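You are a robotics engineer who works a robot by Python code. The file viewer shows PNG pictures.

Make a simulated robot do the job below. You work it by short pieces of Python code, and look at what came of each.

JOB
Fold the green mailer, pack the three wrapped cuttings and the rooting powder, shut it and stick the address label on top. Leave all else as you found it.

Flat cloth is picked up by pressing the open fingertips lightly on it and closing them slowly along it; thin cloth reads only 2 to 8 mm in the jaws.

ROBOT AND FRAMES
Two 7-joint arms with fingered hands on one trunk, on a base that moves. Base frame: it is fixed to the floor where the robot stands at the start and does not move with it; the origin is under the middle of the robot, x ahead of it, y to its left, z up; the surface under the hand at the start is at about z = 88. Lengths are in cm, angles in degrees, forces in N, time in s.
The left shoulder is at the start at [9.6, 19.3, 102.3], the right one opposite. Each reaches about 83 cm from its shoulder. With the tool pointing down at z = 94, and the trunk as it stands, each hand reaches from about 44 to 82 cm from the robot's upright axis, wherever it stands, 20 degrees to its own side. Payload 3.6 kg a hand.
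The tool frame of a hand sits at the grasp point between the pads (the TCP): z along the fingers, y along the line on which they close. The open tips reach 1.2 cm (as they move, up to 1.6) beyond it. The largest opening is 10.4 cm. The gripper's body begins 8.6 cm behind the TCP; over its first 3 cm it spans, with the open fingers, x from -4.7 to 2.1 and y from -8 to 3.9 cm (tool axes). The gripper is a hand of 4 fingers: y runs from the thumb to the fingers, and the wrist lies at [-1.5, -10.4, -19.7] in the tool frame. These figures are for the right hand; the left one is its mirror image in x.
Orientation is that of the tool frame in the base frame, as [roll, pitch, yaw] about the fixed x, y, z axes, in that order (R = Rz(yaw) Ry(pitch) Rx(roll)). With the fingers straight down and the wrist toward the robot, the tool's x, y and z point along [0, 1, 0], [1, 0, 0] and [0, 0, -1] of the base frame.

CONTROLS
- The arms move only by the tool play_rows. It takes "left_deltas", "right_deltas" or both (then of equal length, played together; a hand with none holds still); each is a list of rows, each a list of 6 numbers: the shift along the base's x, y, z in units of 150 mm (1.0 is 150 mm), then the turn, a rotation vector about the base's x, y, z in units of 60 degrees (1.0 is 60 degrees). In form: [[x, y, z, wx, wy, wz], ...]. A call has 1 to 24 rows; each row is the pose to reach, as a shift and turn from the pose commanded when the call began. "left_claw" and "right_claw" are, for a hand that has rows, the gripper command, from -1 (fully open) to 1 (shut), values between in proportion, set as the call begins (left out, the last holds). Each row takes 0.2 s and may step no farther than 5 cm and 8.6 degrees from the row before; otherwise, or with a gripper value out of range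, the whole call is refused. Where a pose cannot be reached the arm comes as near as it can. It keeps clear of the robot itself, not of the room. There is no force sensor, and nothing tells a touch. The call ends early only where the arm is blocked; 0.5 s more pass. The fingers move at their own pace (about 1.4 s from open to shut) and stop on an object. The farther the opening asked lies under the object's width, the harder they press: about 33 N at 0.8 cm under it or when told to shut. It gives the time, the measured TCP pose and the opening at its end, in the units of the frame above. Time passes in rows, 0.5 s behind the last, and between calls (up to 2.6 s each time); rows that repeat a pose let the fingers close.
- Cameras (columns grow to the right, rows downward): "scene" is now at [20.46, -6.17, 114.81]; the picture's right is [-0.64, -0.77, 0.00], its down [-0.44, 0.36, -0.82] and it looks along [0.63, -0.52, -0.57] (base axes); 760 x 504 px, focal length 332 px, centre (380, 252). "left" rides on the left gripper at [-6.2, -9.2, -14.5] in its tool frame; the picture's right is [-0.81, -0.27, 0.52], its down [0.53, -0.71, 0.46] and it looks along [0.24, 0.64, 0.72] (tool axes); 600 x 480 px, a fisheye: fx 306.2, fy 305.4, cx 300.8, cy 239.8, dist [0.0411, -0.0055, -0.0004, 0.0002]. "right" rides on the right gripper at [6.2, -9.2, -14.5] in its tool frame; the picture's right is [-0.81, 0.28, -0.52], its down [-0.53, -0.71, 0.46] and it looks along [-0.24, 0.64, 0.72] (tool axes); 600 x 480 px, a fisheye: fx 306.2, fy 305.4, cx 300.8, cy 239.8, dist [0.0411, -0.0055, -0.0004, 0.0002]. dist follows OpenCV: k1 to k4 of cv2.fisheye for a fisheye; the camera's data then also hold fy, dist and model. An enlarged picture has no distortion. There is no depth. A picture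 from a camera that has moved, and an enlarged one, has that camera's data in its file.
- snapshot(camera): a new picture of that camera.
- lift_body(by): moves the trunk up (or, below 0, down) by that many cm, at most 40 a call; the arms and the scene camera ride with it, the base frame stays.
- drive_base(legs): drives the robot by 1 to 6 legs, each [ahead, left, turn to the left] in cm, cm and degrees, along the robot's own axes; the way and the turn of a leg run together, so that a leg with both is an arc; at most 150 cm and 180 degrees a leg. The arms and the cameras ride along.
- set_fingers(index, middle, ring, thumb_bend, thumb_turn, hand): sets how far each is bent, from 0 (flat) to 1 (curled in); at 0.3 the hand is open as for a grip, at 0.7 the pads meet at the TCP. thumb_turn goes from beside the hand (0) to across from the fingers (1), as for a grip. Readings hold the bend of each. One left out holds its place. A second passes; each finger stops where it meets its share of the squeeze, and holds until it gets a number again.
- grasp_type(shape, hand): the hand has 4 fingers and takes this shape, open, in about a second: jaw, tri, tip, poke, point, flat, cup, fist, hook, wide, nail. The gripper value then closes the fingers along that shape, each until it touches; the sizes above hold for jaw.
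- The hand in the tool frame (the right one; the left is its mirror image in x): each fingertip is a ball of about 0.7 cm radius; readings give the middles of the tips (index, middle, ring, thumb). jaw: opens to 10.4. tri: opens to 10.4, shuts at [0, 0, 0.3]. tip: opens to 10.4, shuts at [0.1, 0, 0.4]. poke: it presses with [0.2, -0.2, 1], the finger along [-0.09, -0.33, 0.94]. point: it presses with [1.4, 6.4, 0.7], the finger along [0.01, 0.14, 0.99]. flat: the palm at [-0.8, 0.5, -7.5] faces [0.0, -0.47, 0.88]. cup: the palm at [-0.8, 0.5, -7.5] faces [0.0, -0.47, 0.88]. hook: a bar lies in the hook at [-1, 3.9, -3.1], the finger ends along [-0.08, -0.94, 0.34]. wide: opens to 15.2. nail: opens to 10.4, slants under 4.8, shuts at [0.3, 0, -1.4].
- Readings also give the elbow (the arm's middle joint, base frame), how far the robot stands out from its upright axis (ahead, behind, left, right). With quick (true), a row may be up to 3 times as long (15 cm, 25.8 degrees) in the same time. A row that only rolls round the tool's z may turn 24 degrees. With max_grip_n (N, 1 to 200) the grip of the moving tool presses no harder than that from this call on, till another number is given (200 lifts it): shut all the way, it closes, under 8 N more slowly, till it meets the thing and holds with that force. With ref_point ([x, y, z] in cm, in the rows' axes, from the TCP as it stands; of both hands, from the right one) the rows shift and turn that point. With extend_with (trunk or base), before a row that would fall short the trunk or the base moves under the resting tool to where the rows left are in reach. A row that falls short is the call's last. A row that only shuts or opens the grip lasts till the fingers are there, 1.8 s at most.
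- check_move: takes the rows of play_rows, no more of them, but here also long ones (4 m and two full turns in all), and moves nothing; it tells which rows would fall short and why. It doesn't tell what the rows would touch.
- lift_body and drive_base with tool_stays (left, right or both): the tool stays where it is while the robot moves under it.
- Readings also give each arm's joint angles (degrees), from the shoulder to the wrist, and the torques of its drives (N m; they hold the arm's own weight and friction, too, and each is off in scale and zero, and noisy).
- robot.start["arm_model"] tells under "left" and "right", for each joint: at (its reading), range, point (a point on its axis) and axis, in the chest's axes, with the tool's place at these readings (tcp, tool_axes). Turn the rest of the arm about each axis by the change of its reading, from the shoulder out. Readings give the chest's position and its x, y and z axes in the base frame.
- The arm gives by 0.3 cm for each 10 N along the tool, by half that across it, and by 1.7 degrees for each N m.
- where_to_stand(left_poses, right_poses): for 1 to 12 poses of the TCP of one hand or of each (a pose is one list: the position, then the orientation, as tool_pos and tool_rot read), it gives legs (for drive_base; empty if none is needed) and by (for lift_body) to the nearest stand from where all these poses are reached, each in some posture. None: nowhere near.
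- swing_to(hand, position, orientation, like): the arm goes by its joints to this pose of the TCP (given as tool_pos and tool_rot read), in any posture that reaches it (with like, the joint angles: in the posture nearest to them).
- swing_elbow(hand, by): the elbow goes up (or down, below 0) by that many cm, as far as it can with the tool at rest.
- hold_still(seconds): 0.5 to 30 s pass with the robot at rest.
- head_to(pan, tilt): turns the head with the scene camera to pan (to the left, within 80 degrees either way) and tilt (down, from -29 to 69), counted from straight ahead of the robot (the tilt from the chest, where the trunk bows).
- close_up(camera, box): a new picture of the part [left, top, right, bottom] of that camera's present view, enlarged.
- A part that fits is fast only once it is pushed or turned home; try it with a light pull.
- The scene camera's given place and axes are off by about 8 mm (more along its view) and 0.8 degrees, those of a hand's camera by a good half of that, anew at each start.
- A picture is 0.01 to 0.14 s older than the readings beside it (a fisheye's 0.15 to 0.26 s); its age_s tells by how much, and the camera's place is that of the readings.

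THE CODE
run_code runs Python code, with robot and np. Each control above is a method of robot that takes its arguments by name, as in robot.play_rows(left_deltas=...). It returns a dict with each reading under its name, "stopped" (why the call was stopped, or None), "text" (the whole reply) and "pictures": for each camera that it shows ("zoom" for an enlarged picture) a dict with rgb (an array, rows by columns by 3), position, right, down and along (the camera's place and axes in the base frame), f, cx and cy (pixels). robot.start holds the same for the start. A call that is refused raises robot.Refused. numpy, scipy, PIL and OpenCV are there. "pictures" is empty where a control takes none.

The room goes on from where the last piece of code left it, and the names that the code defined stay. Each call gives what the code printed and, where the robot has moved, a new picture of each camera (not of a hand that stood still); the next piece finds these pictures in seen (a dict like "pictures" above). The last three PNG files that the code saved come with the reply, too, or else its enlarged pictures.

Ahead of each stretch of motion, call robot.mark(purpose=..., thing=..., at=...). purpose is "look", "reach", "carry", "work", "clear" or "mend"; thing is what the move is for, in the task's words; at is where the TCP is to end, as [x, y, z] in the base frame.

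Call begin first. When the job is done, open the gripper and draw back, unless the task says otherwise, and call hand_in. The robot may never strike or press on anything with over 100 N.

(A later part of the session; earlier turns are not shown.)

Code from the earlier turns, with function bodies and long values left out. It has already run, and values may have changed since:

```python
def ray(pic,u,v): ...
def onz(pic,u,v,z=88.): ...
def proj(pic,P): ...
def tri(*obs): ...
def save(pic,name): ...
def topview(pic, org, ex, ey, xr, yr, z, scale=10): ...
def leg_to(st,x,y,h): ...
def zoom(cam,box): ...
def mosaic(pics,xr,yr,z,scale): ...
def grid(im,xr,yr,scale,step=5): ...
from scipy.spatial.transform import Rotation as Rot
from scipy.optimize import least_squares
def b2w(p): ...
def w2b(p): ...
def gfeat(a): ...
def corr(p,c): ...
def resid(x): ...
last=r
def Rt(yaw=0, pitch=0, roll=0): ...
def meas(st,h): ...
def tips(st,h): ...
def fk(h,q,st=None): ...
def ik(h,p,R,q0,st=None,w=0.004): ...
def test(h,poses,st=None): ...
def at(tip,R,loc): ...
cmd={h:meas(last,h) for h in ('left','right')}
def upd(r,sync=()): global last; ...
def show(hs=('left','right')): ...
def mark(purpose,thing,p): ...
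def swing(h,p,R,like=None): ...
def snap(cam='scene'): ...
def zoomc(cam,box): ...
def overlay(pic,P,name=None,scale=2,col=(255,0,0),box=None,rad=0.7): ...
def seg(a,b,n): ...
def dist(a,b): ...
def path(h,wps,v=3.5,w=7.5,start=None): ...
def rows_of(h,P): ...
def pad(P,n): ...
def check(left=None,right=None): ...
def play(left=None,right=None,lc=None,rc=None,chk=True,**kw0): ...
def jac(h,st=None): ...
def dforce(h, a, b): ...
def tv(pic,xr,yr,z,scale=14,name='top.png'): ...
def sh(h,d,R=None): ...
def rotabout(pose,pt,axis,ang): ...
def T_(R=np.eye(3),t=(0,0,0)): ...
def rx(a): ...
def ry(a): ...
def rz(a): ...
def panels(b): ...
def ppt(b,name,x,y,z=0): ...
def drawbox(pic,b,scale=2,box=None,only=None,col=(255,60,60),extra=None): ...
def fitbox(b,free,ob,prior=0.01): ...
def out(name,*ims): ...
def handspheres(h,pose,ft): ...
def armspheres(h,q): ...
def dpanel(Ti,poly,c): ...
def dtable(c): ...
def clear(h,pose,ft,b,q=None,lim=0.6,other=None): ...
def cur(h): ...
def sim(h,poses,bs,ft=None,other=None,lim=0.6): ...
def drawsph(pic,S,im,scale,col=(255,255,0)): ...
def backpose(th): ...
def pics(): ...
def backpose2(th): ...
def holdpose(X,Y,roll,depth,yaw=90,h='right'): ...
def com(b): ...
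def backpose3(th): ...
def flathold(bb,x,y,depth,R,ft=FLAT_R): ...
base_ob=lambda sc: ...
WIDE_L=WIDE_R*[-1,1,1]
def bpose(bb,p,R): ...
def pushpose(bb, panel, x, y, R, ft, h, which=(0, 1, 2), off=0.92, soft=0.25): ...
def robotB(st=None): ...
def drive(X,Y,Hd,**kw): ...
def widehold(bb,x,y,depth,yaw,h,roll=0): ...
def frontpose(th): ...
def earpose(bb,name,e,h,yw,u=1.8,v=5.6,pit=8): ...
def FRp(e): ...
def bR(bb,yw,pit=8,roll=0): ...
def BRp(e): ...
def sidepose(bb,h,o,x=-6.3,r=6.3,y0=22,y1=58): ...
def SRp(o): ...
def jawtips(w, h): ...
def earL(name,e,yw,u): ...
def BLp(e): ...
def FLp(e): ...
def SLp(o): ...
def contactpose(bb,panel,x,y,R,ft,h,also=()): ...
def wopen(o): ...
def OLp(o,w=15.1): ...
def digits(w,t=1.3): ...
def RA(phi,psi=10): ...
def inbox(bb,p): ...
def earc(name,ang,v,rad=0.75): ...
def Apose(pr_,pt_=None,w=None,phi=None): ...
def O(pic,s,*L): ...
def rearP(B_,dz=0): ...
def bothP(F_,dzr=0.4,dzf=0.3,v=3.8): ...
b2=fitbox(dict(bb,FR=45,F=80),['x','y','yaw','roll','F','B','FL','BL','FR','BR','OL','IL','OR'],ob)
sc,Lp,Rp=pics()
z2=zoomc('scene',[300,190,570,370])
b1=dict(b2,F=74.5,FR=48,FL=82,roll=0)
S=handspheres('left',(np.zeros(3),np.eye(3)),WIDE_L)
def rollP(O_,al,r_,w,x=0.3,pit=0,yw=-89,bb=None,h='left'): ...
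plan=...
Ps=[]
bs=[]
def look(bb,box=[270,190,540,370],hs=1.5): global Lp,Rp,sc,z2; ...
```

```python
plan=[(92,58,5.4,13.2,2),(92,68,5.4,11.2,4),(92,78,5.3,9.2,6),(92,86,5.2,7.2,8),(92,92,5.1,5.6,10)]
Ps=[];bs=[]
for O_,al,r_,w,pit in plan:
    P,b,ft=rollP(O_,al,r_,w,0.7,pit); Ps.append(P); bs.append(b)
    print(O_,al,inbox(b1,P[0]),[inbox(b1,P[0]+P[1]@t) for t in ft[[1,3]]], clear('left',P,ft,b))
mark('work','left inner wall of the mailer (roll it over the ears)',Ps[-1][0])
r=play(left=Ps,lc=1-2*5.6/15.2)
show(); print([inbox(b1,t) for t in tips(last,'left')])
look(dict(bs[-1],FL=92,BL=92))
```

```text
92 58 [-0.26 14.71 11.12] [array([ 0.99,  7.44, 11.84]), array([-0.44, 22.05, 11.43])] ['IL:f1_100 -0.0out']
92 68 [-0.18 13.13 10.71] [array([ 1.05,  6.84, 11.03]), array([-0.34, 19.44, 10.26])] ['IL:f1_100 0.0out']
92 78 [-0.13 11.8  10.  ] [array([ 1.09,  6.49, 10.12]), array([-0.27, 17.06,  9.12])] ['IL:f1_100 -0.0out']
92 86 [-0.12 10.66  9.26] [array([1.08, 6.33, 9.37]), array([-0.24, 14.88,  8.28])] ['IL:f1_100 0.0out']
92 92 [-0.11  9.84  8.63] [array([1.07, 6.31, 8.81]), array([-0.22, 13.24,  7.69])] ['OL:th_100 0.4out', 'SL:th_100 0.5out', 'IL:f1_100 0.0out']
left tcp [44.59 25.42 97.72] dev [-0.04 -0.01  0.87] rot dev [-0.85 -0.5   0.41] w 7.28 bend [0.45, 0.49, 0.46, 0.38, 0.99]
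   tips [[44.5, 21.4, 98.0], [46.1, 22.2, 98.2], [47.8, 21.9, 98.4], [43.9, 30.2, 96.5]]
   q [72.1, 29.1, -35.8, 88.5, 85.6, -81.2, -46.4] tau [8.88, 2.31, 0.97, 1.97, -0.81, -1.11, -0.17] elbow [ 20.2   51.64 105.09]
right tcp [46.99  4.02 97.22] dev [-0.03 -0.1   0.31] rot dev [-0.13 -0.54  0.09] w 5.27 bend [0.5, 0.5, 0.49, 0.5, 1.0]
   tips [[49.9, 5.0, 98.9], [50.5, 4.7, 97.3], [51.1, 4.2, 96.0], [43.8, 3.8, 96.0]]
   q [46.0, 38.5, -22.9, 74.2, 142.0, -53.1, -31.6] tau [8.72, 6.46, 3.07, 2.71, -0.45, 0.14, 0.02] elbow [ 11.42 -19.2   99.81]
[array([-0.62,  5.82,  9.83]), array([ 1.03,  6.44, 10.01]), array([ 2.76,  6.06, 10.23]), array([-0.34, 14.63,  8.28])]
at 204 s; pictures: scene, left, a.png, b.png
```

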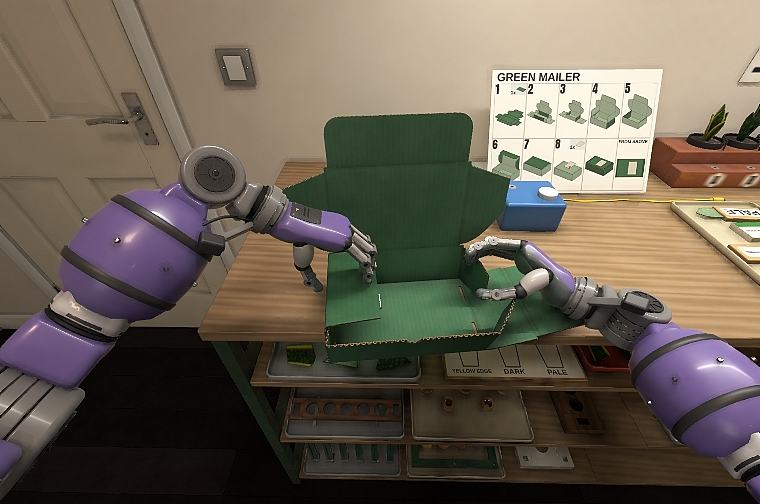

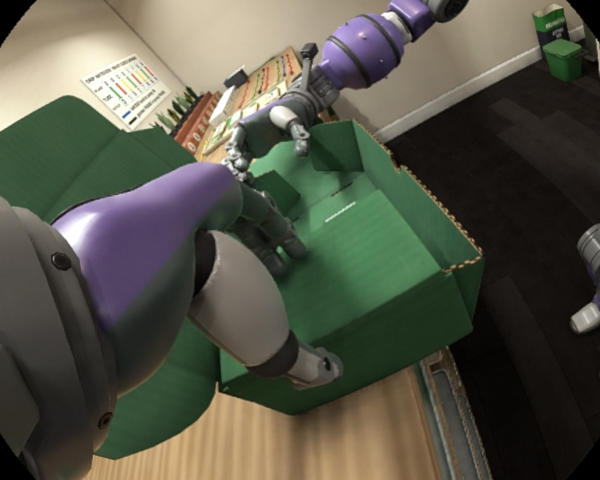

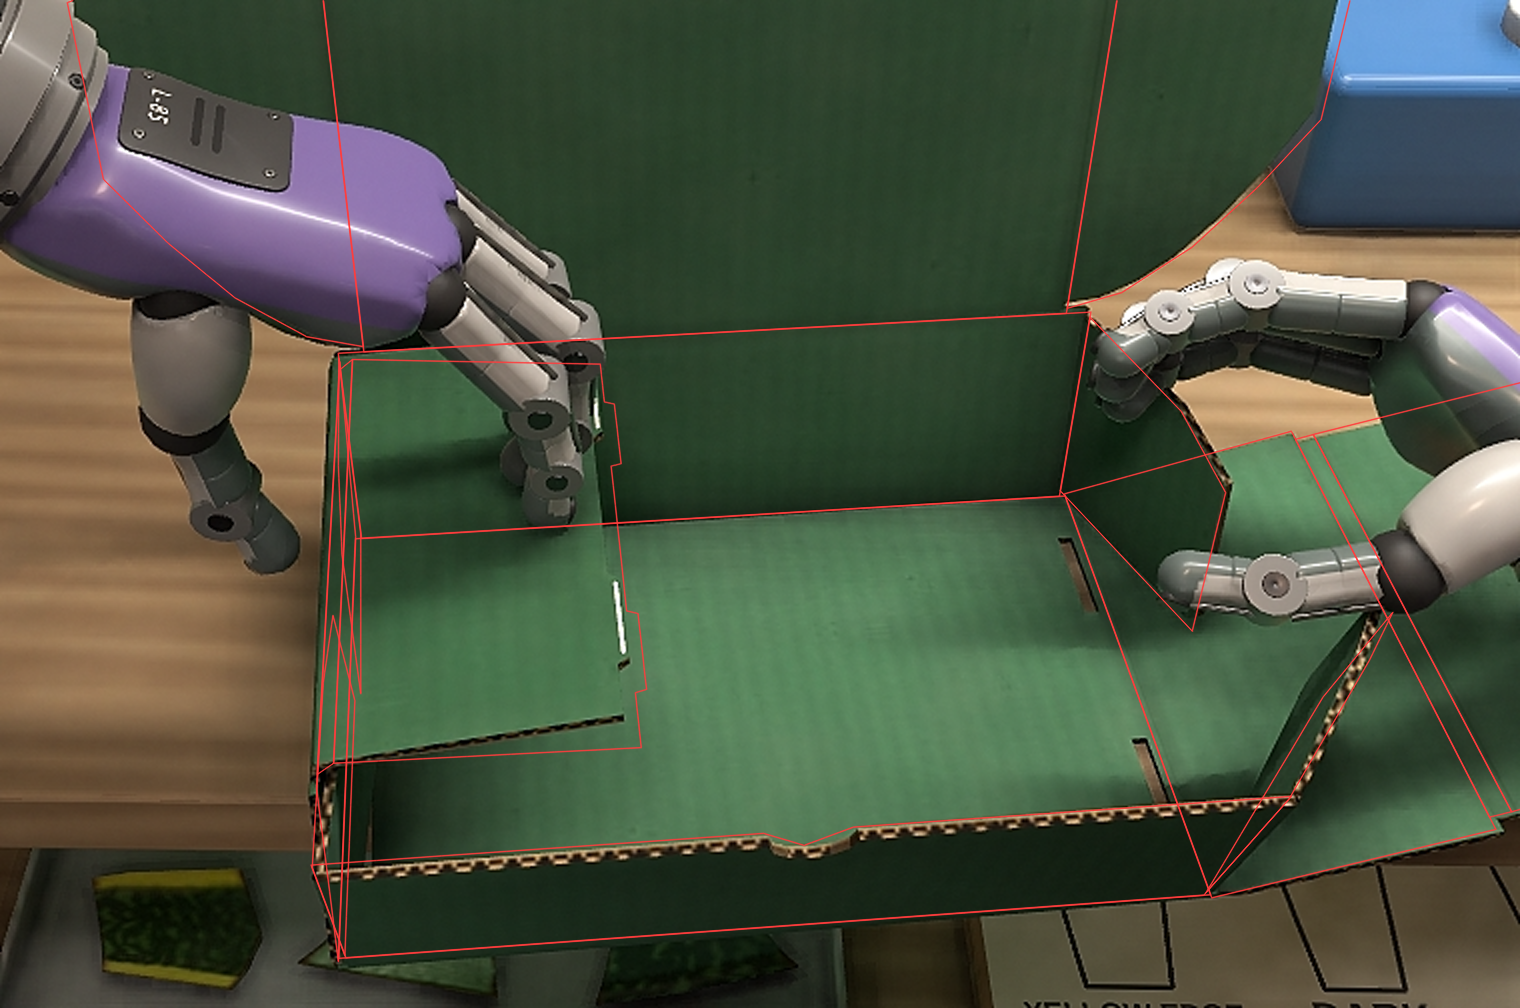

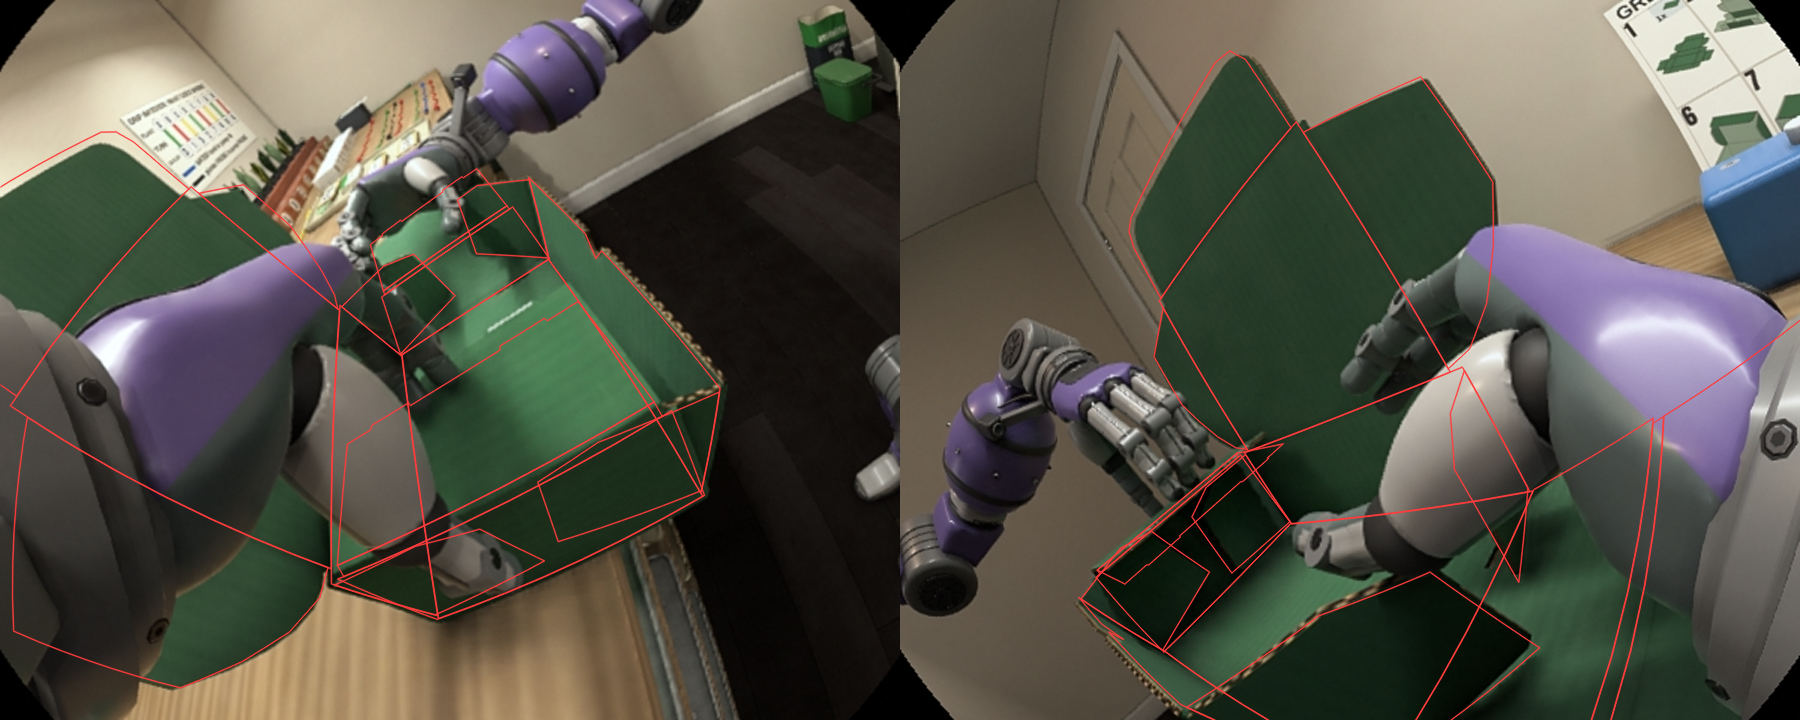

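```python
def Rbox(bb): return bR(bb,0,0)@np.linalg.inv(Rt(0,0,0)) 
Rbx=Rbox(b1); print(Rbx)
def RAx(phi,dyaw,pit=10):
    c,s=np.cos(np.radians(pit)),np.sin(np.radians(pit))
    R0_=np.array([[0,s,c],[1,0,0],[0,c,-s]]).T
    return Rbx@Rot.from_euler('z',dyaw,degrees=True).as_matrix()@R0_@Rot.from_euler('z',-phi,degrees=True).as_matrix()
print(RAx(4,0), rearP(91)[1])
def ftR(bf,bt):
    yf=np.interp(bf,[0.14,0.2,0.3,0.41,0.5],[8.27,7.42,5.95,4.46,3.36]); zf=np.interp(bf,[0.14,0.2,0.3,0.41,0.5],[-1.36,-0.5,0.35,0.5,0.42])
    yt=np.interp(bt,[0,0.15,0.3,0.49],[-8.3,-7.25,-5.97,-3.57]); zt=np.interp(bt,[0,0.15,0.3,0.49],[-1.47,-0.4,0.2,0.33])
    return np.array([[0.6,yf,zf],[-1.12,yf,zf+.03],[-2.76,yf,zf-0.35],[0.05,yt,zt]])
P=rearP(90,0.4); print('old ring tip',inbox(b1,P[0]+P[1]@ftR(.3,.3)[2]))
def ringP(tip,phi,dyaw,ft): 
    R=RAx(phi,dyaw); return (ppt(b1,'base',*tip)-R@ft[2],R)
bA=dict(b1,F=74,FR=66,OL=91,SL=40,IL=40)
Pa=ringP((4.0,-11.35,7.5),3,-4,ftR(.3,.3))
for nm,P,ft,b in [('a',Pa,ftR(.3,.3),bA),('a2',Pa,ftR(.2,0),bA)]:
    print(nm,inbox(b1,P[0]),[inbox(b1,P[0]+P[1]@t) for t in ft[[2,3]]],clear('right',P,ft,b,lim=0.8))
for phi,dy in ((3,-6),(8,-6),(13,-6),(14,-7)):
    ft=ftR(.2,0); P=ringP((4.0,-11.9,7.65),phi,dy,ft)
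    print(phi,inbox(b1,P[0]),[inbox(b1,P[0]+P[1]@t) for t in ft[[2,3]]],clear('right',P,ft,bA,lim=0.8))
for bt,F_ in ((.15,80),(.3,88)):
    ft=ftR(.2,bt); print(bt,[inbox(b1,P[0]+P[1]@t) for t in ft[[2,3]]],clear('right',P,ft,dict(bA,F=F_,FR=72),lim=0.8))
print(ppt(bA,'F',-7.8,-12), inbox(b1,ppt(bA,'F',-7.8,-12)))
print([inbox(b1,t) for t in tips(last,'right')], inbox(b1,cmd['right'][0]+cmd['right'][1]@np.array(last['right_fingertips'][2])))
```

```text
[[ 1.  -0.1  0. ]
 [ 0.1  1.   0. ]
 [ 0.   0.   1. ]]
[[-0.09  0.99 -0.09]
 [ 0.17  0.11  0.98]
 [ 0.98  0.07 -0.17]] [[-0.08  0.99 -0.08]
 [ 0.17  0.1   0.98]
 [ 0.98  0.07 -0.17]]
old ring tip [  4.36 -11.72   7.52]
a [ -2.04 -10.5    9.91] [array([  4.  , -11.35,   7.5 ]), array([-7.98, -9.93,  9.61])] ['BR:f2_75 -0.7out']
a2 [ -2.04 -10.5    9.91] [array([  5.41, -12.27,   7.72]), array([-10.42, -11.43,   9.78])] ['BR:f2_100 -0.0in']
3 [-3.38 -9.87  9.83] [array([  4.  , -11.9 ,   7.65]), array([-11.79, -10.51,   9.71])] ['BR:f2_75 -0.4out']
8 [-3.57 -9.97  9.18] [array([  4.  , -11.9 ,   7.65]), array([-11.92, -10.74,   8.34])] ['BR:f2_75 -0.4out']
13 [ -3.7  -10.07   8.51] [array([  4.  , -11.9 ,   7.65]), array([-11.94, -10.98,   6.97])] ['BR:f2_75 -0.4out']
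14 [-3.69 -9.96  8.37] [array([  4.  , -11.9 ,   7.65]), array([-11.91, -10.75,   6.7 ])] ['F:th_75 0.7out', 'FR:th_75 0.8out', 'BR:f2_75 -0.4out']
0.15 [array([  4.  , -11.9 ,   7.65]), array([-10.77,  -9.78,   6.76])] ['F:th_75 0.1out', 'FR:th_75 0.2out', 'BR:f2_75 -0.4out']
0.3 [array([  4.  , -11.9 ,   7.65]), array([-9.45, -9.3 ,  6.96])] ['F:th_75 0.1out', 'FR:th_75 0.4out', 'BR:f2_75 -0.4out']
[36.83  2.74 95.72] [-10.05 -12.     7.5 ]
[array([  3.14, -11.03,  10.63]), array([  3.74, -11.33,   9.08]), array([  4.34, -11.89,   7.75]), array([ -3.  , -11.62,   7.73])] [  4.37 -11.8    7.4 ]
at 204 s; pictures: none, as the robot has not moved
```

```python
Pa=ringP((3.85,-11.7,7.42),3,-4,ftR(.3,.3))
Pm=ringP((4.1,-11.75,7.42),10,-2,ftR(.41,.41))
Pb0=ringP((3.75,-11.85,7.45),4,-5,ftR(.24,0))
Pb1=ringP((3.75,-11.85,7.45),9,-5.5,ftR(.24,0))
Pb2=ringP((3.75,-11.85,7.45),14,-6,ftR(.24,0))
for P in (Pb0,Pb1,Pb2): print([inbox(b1,P[0]+P[1]@t) for t in ftR(.24,0)[[2,3]]],clear('right',P,ftR(.24,0),bA,lim=0.8))
mark('mend','front wall of the mailer (thumb round to its outside, to stand it up)',Pb2[0])
r=play(left=[sh('left',[0,0,0.55])],right=path('right',[Pm,Pa]),rc=-1)
r=upd(robot.set_fingers(index=0.24,middle=0.24,ring=0.24,thumb_bend=0.0,hand='right'),False) or last
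show(); print([inbox(b1,t) for t in tips(last,'right')])
look(bA)
```

```text
[array([  3.75, -11.85,   7.45]), array([-11.54, -11.16,   9.34])] ['BR:f2_75 -0.5out']
[array([  3.75, -11.85,   7.45]), array([-11.65, -11.25,   8.02])] ['F:th_100 0.8out', 'BR:f2_75 -0.5out']
[array([  3.75, -11.85,   7.45]), array([-11.64, -11.35,   6.7 ])] ['BR:f2_75 -0.5out']
Traceback (most recent call last):
  File "code111", line 9, in <module>
    r=upd(robot.set_fingers(index=0.24,middle=0.24,ring=0.24,thumb_bend=0.0,hand='right'),False) or last
      ~~~^^^^^^^^^^^^^^^^^^^^^^^^^^^^^^^^^^^^^^^^^^^^^^^^^^^^^^^^^^^^^^^^^^^^^^^^^^^^^^^^^^^^^^^
  File "code14", line 6, in upd
    for h in sync: cmd[h]=meas(last,h)
             ^^^^
TypeError: 'bool' object is not iterable
at 207 s; pictures: scene, right, left
```

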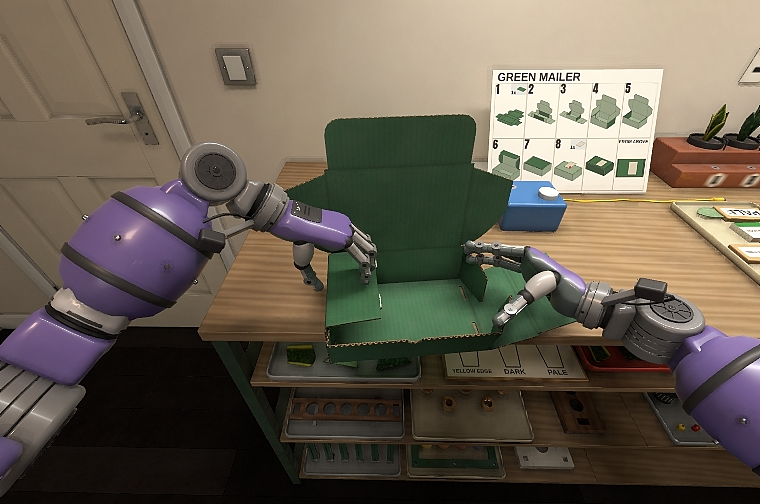

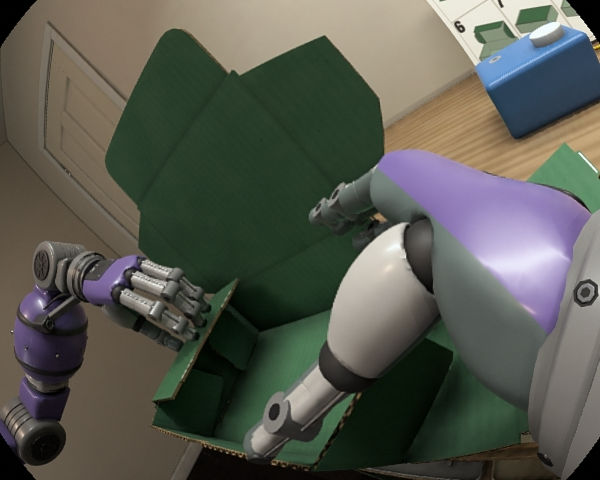

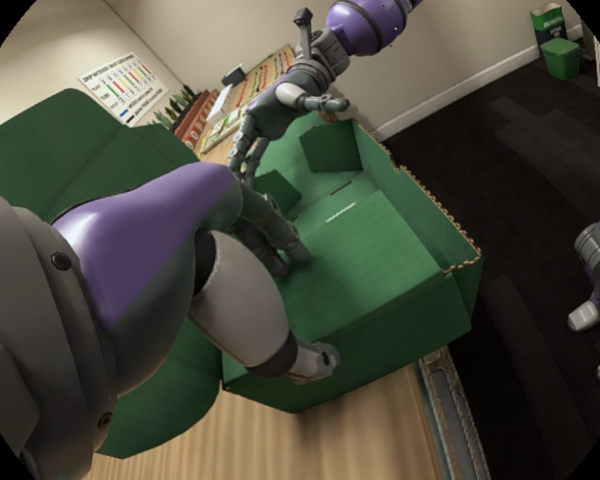

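```python
show(); print([inbox(b1,t) for t in tips(last,'right')], last['right_fingertips'])
look(bA)
```

```text
left tcp [44.58 25.46 97.8 ] dev [-0.05  0.03  0.4 ] rot dev [-0.29 -0.13  0.21] w 5.59 bend [0.48, 0.49, 0.48, 0.49, 1.0]
   tips [[44.3, 21.9, 98.0], [46.0, 22.1, 98.1], [47.8, 22.2, 98.5], [44.1, 28.9, 96.8]]
   q [72.7, 28.9, -36.0, 88.5, 85.5, -81.8, -45.9] tau [13.64, 1.75, 3.01, 2.74, -0.01, 0.11, -0.08] elbow [ 20.33  51.49 105.16]
right tcp [44.83  4.57 98.37] dev [ 0.29 -0.07  0.32] rot dev [-0.31 -1.07  0.14] w 12.66 bend [0.26, 0.24, 0.26, 0.0, 1.0]
   tips [[51.1, 5.1, 99.4], [51.8, 4.8, 97.7], [51.5, 4.3, 96.0], [37.3, 3.5, 97.9]]
   q [40.8, 51.9, -29.1, 94.6, 138.0, -31.8, -6.7] tau [6.04, 7.52, 3.8, 2.27, -0.16, -0.33, 0.15] elbow [  7.63 -24.46 103.12]
[array([  4.38, -11.02,  11.2 ]), array([  5.02, -11.34,   9.51]), array([  4.67, -11.88,   7.77]), array([ -9.53, -11.27,   9.69])] [[0.65, 6.34, 0.18], [-1.1, 6.88, 0.22], [-2.89, 6.44, -0.03], [-0.07, -7.61, -0.76]]
at 207 s; pictures: a.png, b.png
```

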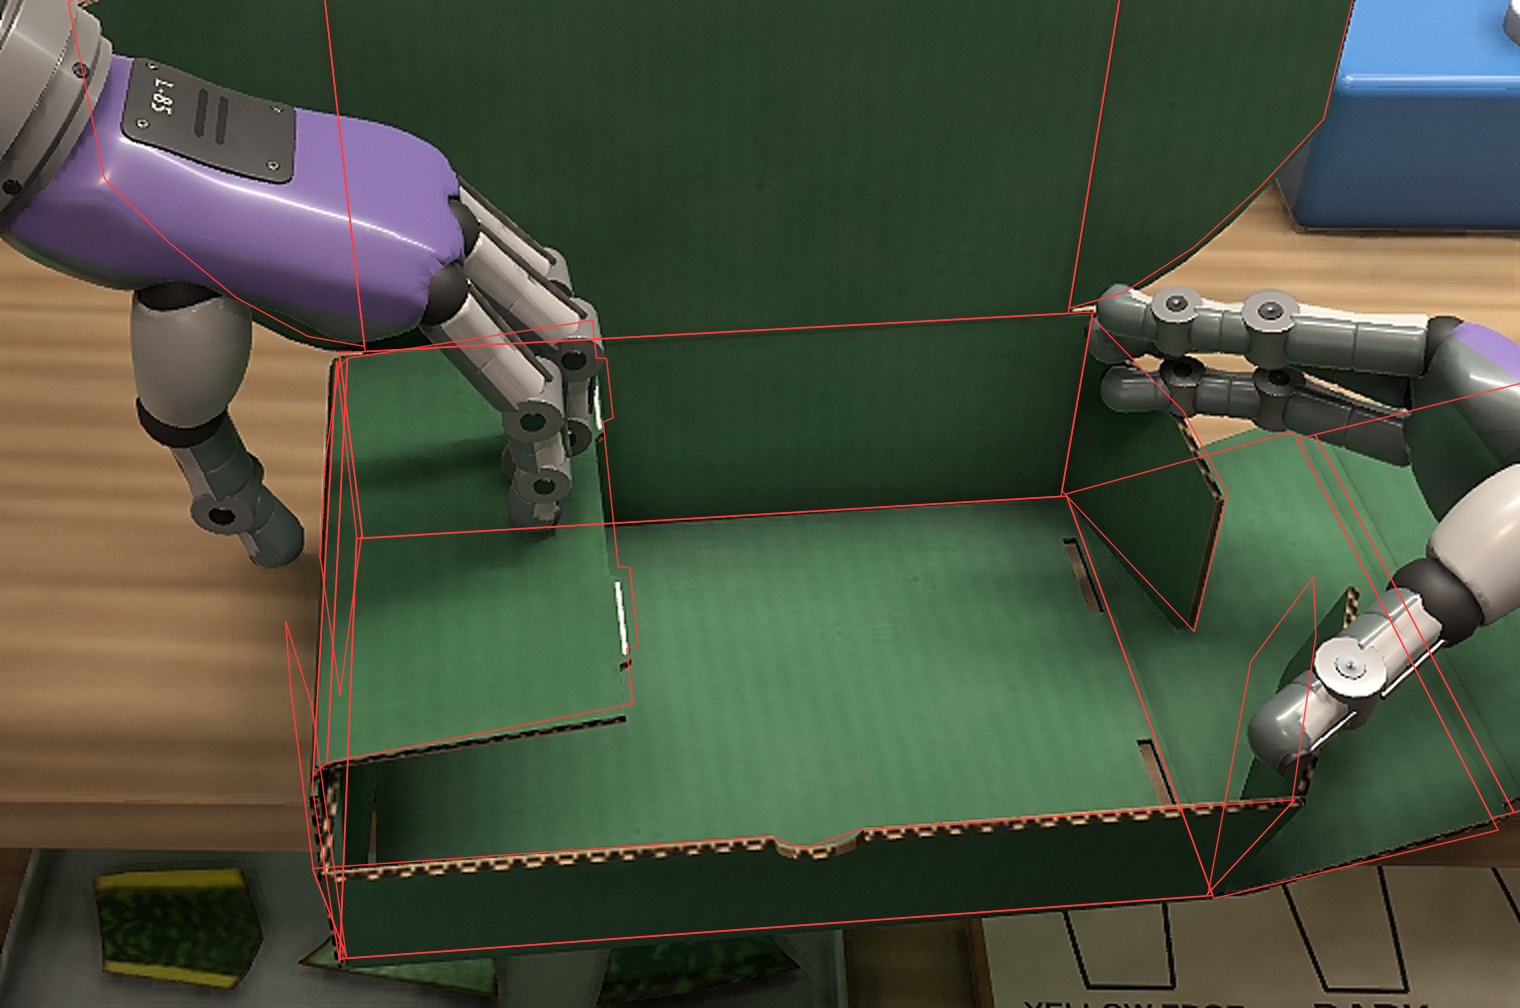

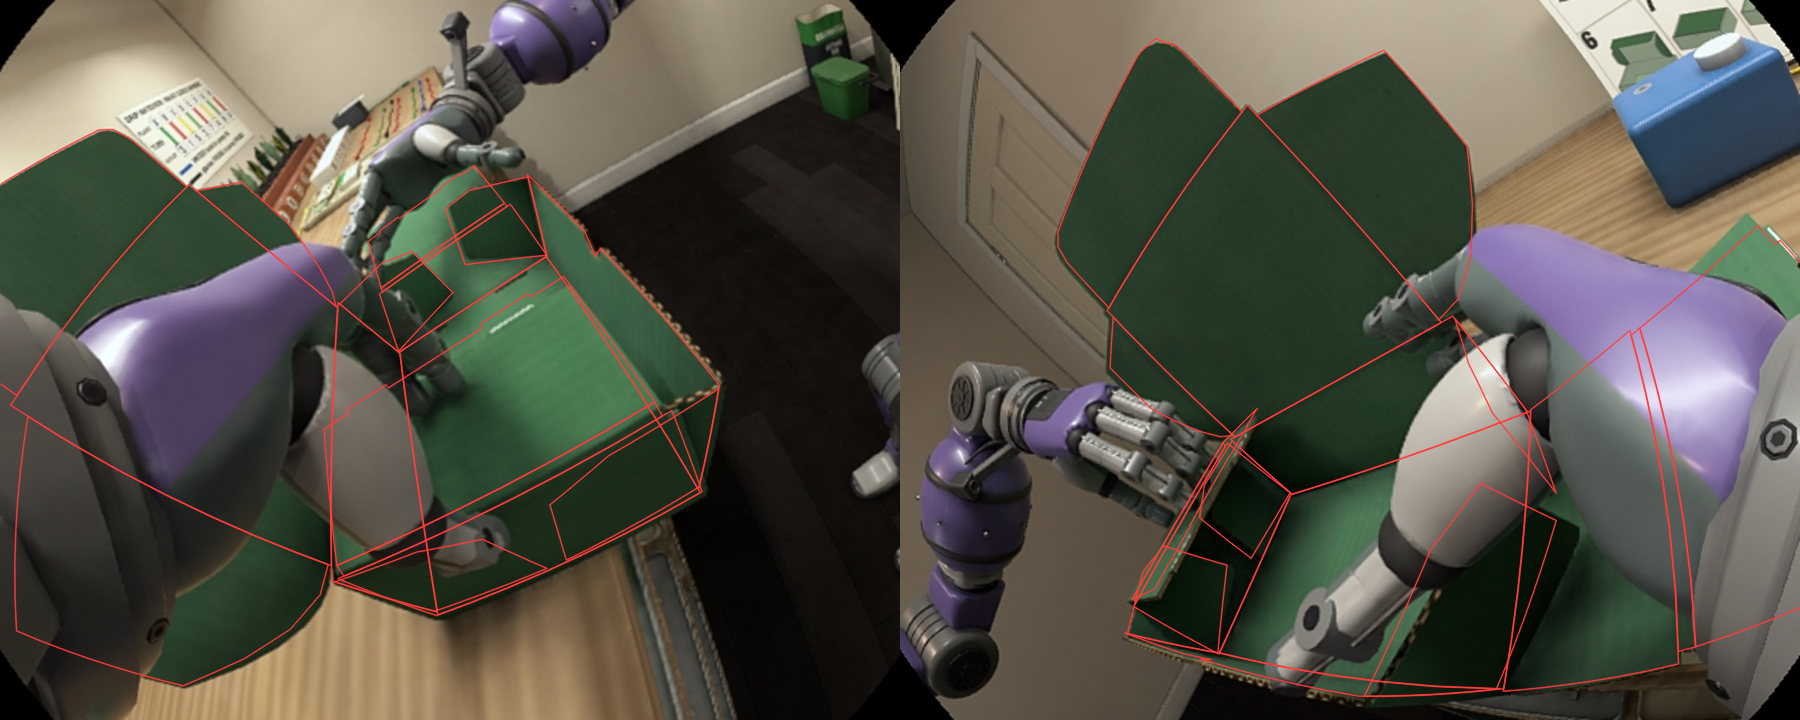

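```python
def fing(h,**kw):
    r=robot.set_fingers(hand=h,**kw); upd(r,()); return r
r=fing('right',index=0.2,middle=0.2,ring=0.18)
ft=np.array(last['right_fingertips']); print(ft, [inbox(b1,t) for t in tips(last,'right')])
ft0=ft.copy(); ft0[2,0]=-2.78
def thumbP(xt,zt,yr=-11.9,zr=7.45,dy=-5):
    # ring tip at height zr, thumb tip at x=xt, z=zt
    def f(v):
        P=ringP((v[0],yr,zr),v[1],dy,ft0); t=inbox(b1,P[0]+P[1]@ft0[3]); return [t[0]-xt,t[2]-zt]
    s=least_squares(f,[4,8]).x
    return ringP((s[0],yr,zr),s[1],dy,ft0),s
Q=[]
for xt,zt in ((-11.35,9.2),(-11.45,8.0),(-11.35,6.7)):
    P,s=thumbP(xt,zt); Q.append(P); print(s,[inbox(b1,P[0]+P[1]@t) for t in ft0[[2,3]]],clear('right',P,ft0,dict(bA,FR=58),lim=0.8))
```

```text
[[ 0.7   6.88 -0.2 ]
 [-1.08  7.57 -0.02]
 [-3.06  6.88 -0.13]
 [-0.07 -7.61 -0.76]] [array([  4.85, -11.39,  11.41]), array([  5.65, -11.58,   9.68]), array([  5.08, -12.01,   7.71]), array([ -9.58, -11.27,   9.73])]
[3.27 4.1 ] [array([  3.27, -11.9 ,   7.45]), array([-11.35, -10.95,   9.2 ])] ['BR:f2_75 -0.4out']
[3.28 8.85] [array([  3.28, -11.9 ,   7.45]), array([-11.45, -11.16,   8.  ])] ['F:th_100 0.6out', 'BR:f2_75 -0.4out']
[ 3.38 13.99] [array([  3.38, -11.9 ,   7.45]), array([-11.35, -11.39,   6.7 ])] ['F:th_100 0.5out', 'FR:th_75 0.8out', 'BR:f2_75 -0.5out']
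at 208 s; pictures: scene, right
```

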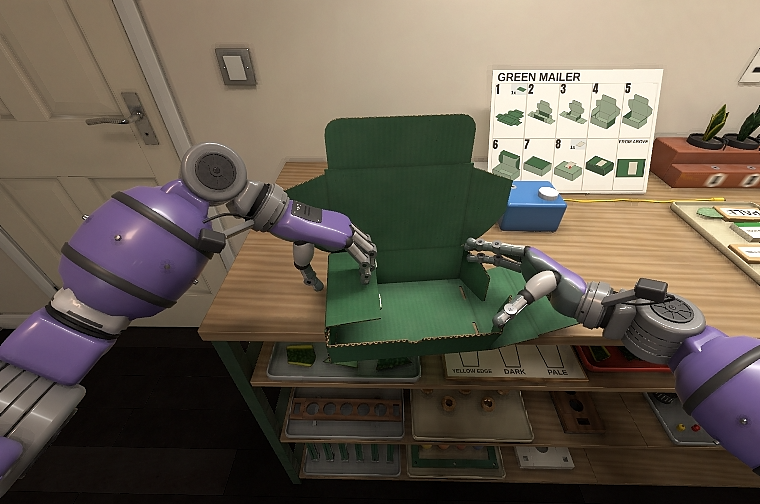

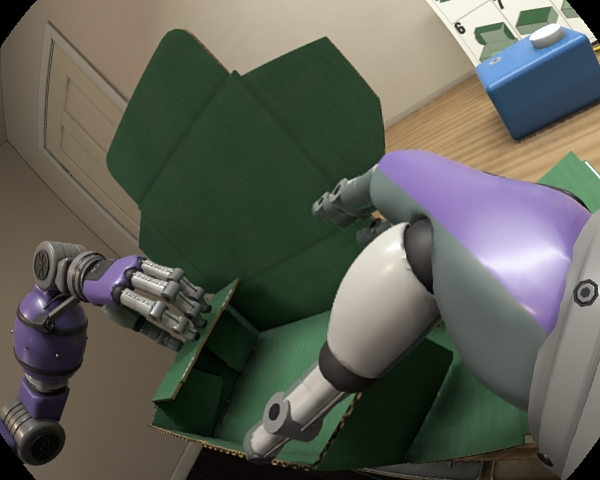

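```python
ft0[2]=[-3.12,7.3,-0.3]
Q=[]
for xt,zt in ((-11.3,9.3),(-11.45,8.0),(-11.3,6.6)):
    P,s=thumbP(xt,zt,-11.85,7.45,-5.5); Q.append(P); print(s,[inbox(b1,P[0]+P[1]@t) for t in ft0[[2,3]]])
r=play(right=Q)
show(); print([inbox(b1,t) for t in tips(last,'right')], last['right_fingertips'])
look(dict(bA,FR=58))
```

```text
[3.76 4.78] [array([  3.76, -11.85,   7.45]), array([-11.3 , -10.54,   9.3 ])]
[3.73 9.76] [array([  3.73, -11.85,   7.45]), array([-11.45, -10.76,   8.  ])]
[ 3.88 15.12] [array([  3.88, -11.85,   7.45]), array([-11.3 , -11.01,   6.6 ])]
left tcp [44.63 25.36 97.73] dev [ 0.01 -0.07  0.33] rot dev [-0.2  -0.02  0.21] w 5.61 bend [0.48, 0.48, 0.48, 0.49, 1.0]
   tips [[44.2, 21.7, 98.0], [46.1, 22.0, 98.0], [47.8, 22.1, 98.4], [44.2, 28.8, 96.8]]
   q [72.7, 28.9, -36.1, 88.4, 85.3, -81.8, -45.8] tau [13.97, 0.96, 3.45, 2.96, 0.23, 0.1, -0.13] elbow [ 20.33  51.49 105.16]
right tcp [42.98  4.59 96.91] dev [ 0.17 -0.13  0.2 ] rot dev [-0.18  0.19 -0.16] w 13.25 bend [0.22, 0.2, 0.17, 0.0, 1.0]
   tips [[49.5, 4.8, 99.4], [50.6, 4.7, 97.8], [51.1, 3.9, 96.1], [35.4, 3.5, 95.3]]
   q [31.9, 44.8, -18.9, 93.7, 139.2, -37.3, -22.8] tau [5.96, 7.31, 3.74, 2.77, -0.44, 0.19, -0.27] elbow [  5.06 -21.98  99.7 ]
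[array([  2.71, -11.15,  11.13]), array([  3.82, -11.36,   9.58]), array([  4.25, -12.21,   7.88]), array([-11.42, -11.09,   7.04])] [[0.7, 6.88, -0.2], [-1.08, 7.57, -0.02], [-2.97, 7.59, -0.51], [0.2, -7.82, -0.78]]
at 209 s; pictures: scene, right, a.png, b.png
```

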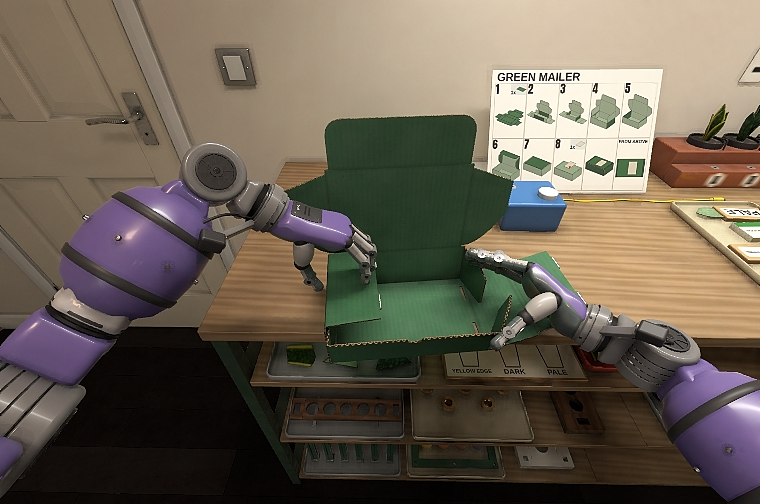

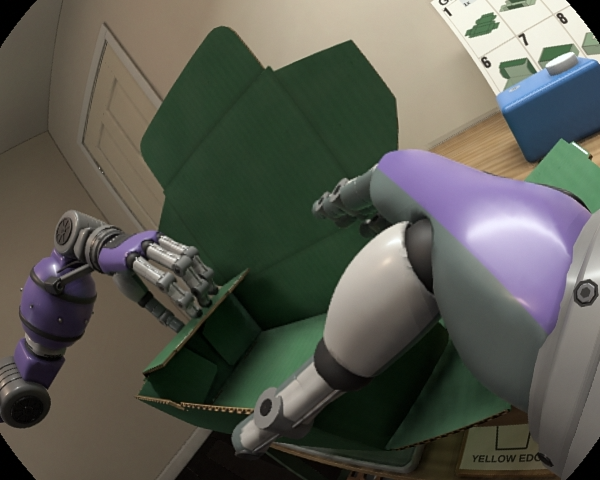

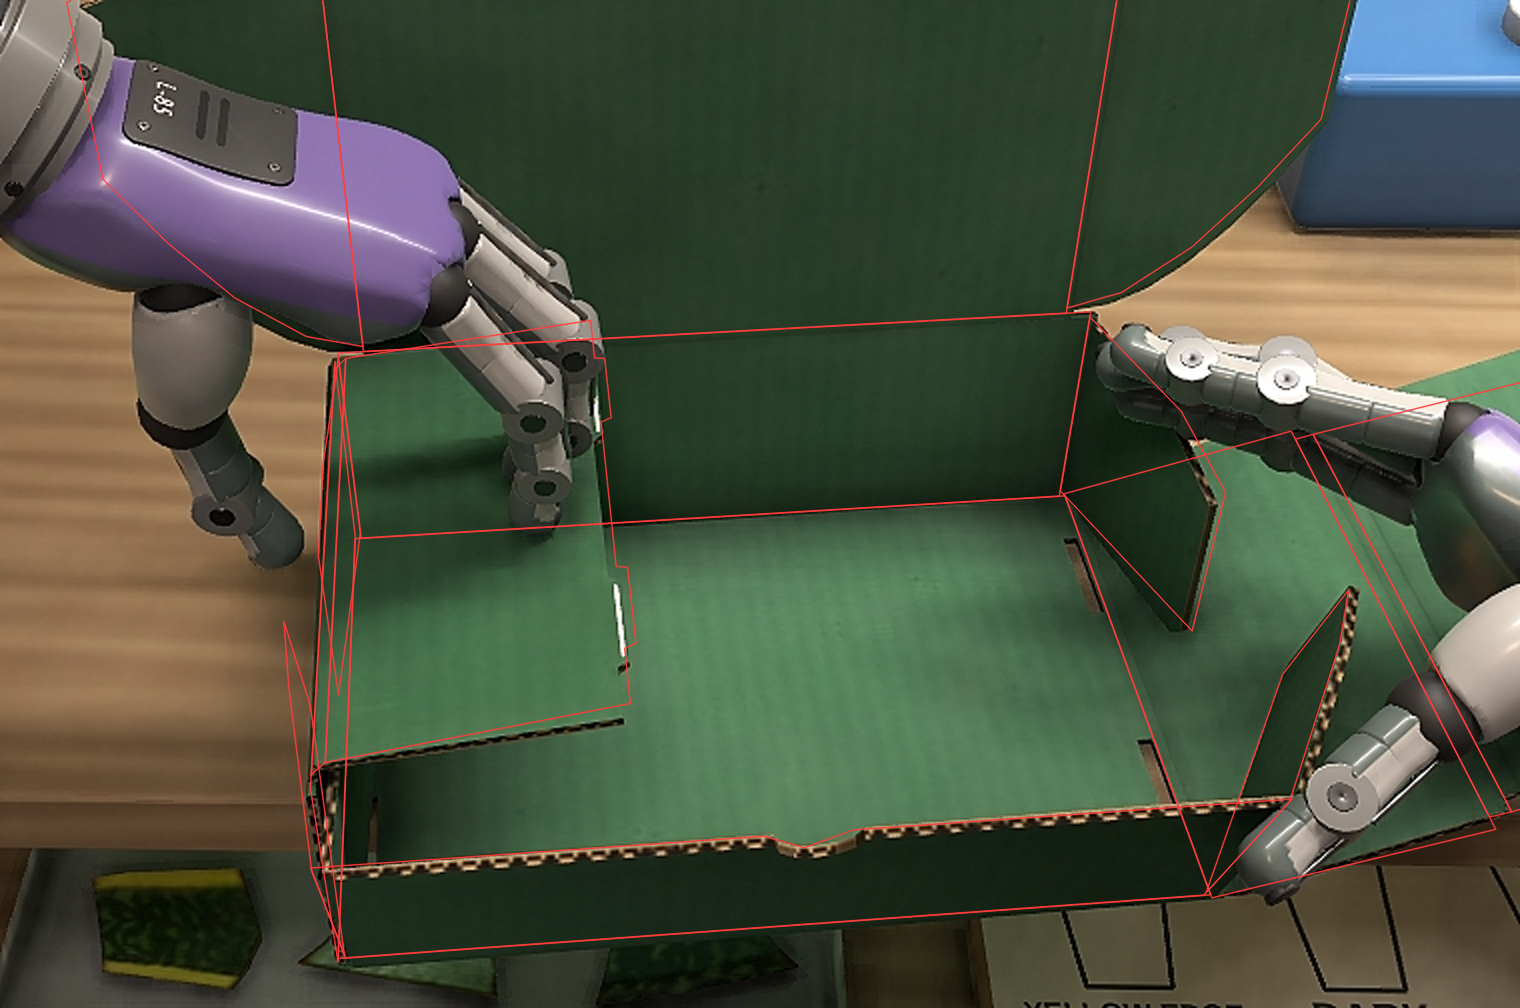

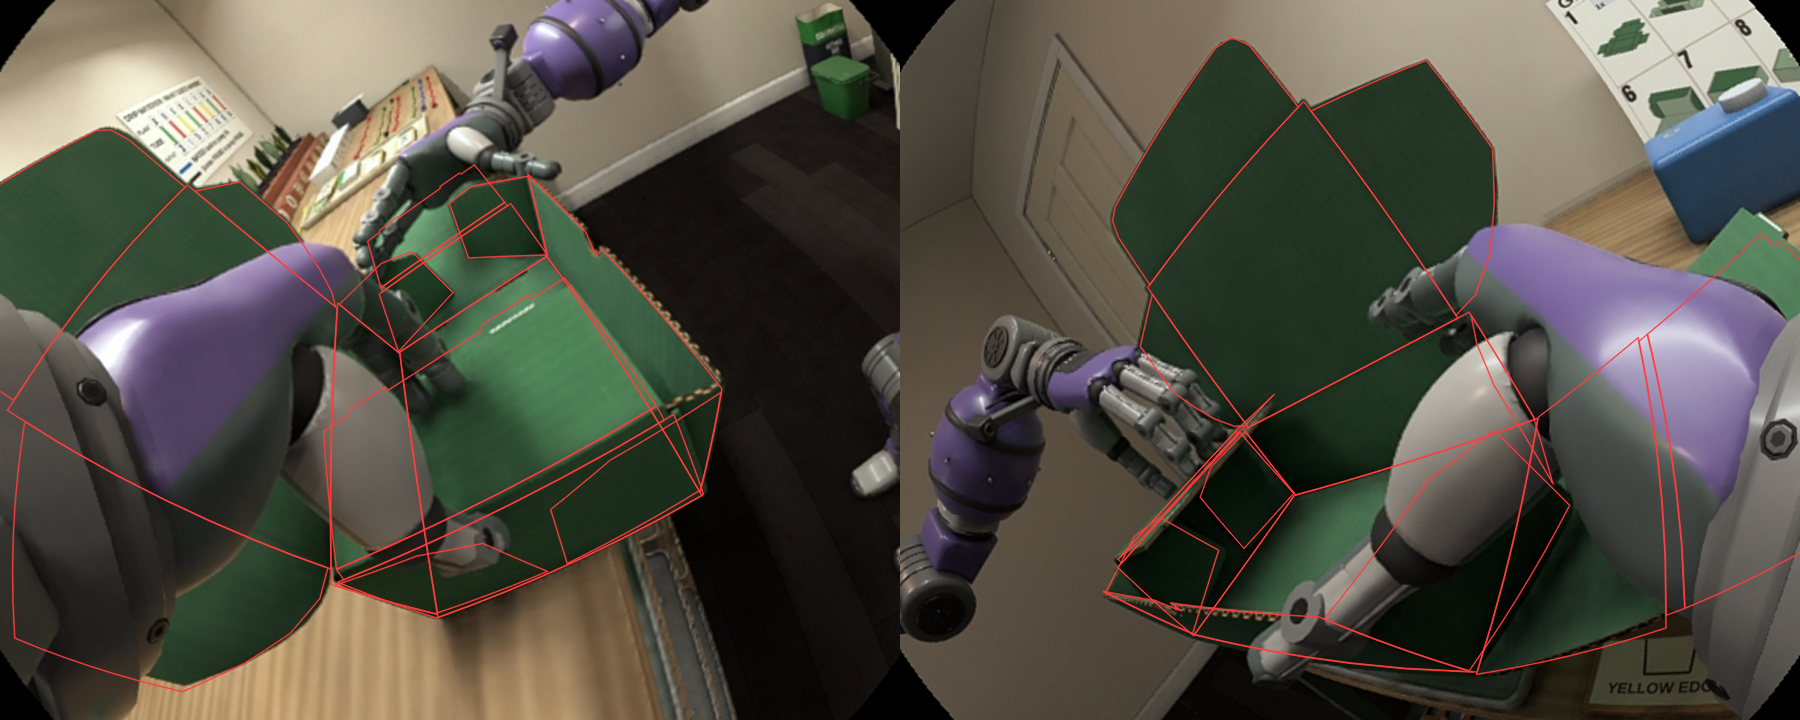

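```python
piv=ppt(b1,'base',4.1,-13.0,7.7)
P=rotabout(cmd['right'],piv,cmd['right'][1][:,2],-3.0)
print(inbox(b1,P[0]+P[1]@np.array(last['right_fingertips'][3])),inbox(b1,cmd['right'][0]+cmd['right'][1]@np.array(last['right_fingertips'][3])))
assert inbox(b1,P[0])[2]<inbox(b1,cmd['right'][0])[2]
r=play(right=[P])
r=fing('right',thumb_bend=0.36)
show(); print([inbox(b1,t) for t in tips(last,'right')], last['right_fingertips'])
look(dict(bA,FR=62,F=87,SL=45,IL=45,FL=92,BL=92))
```

```text
[-11.52 -11.11   5.99] [-11.57 -10.97   6.81]
left tcp [44.62 25.4  97.76] dev [-0.01 -0.03  0.36] rot dev [-0.1  -0.01  0.21] w 5.68 bend [0.48, 0.47, 0.48, 0.49, 1.0]
   tips [[44.2, 21.8, 98.0], [46.2, 21.9, 98.0], [47.8, 22.2, 98.4], [44.2, 28.8, 96.8]]
   q [72.7, 28.8, -36.1, 88.4, 85.2, -81.7, -45.8] tau [13.95, 1.74, 3.48, 3.37, 0.31, -0.29, -0.1] elbow [ 20.32  51.58 105.15]
right tcp [42.86  4.58 96.26] dev [ 0.09 -0.06 -0.03] rot dev [-0.13  0.09 -0.01] w 10.66 bend [0.22, 0.2, 0.19, 0.34, 1.0]
   tips [[49.2, 4.9, 99.0], [50.4, 4.8, 97.6], [50.9, 4.1, 95.6], [39.3, 3.6, 92.3]]
   q [31.6, 42.2, -17.2, 91.2, 139.5, -40.8, -27.4] tau [9.0, 6.82, 6.09, 5.28, 0.6, -0.1, -0.07] elbow [  5.29 -21.03  98.82]
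[array([  2.46, -11.06,  10.83]), array([  3.65, -11.26,   9.34]), array([  4.08, -12.03,   7.38]), array([ -7.54, -11.35,   4.06])] [[0.7, 6.88, -0.2], [-1.08, 7.57, -0.02], [-3.19, 7.41, -0.39], [-2.77, -4.69, -0.24]]
at 211 s; pictures: scene, right, a.png, b.png
```

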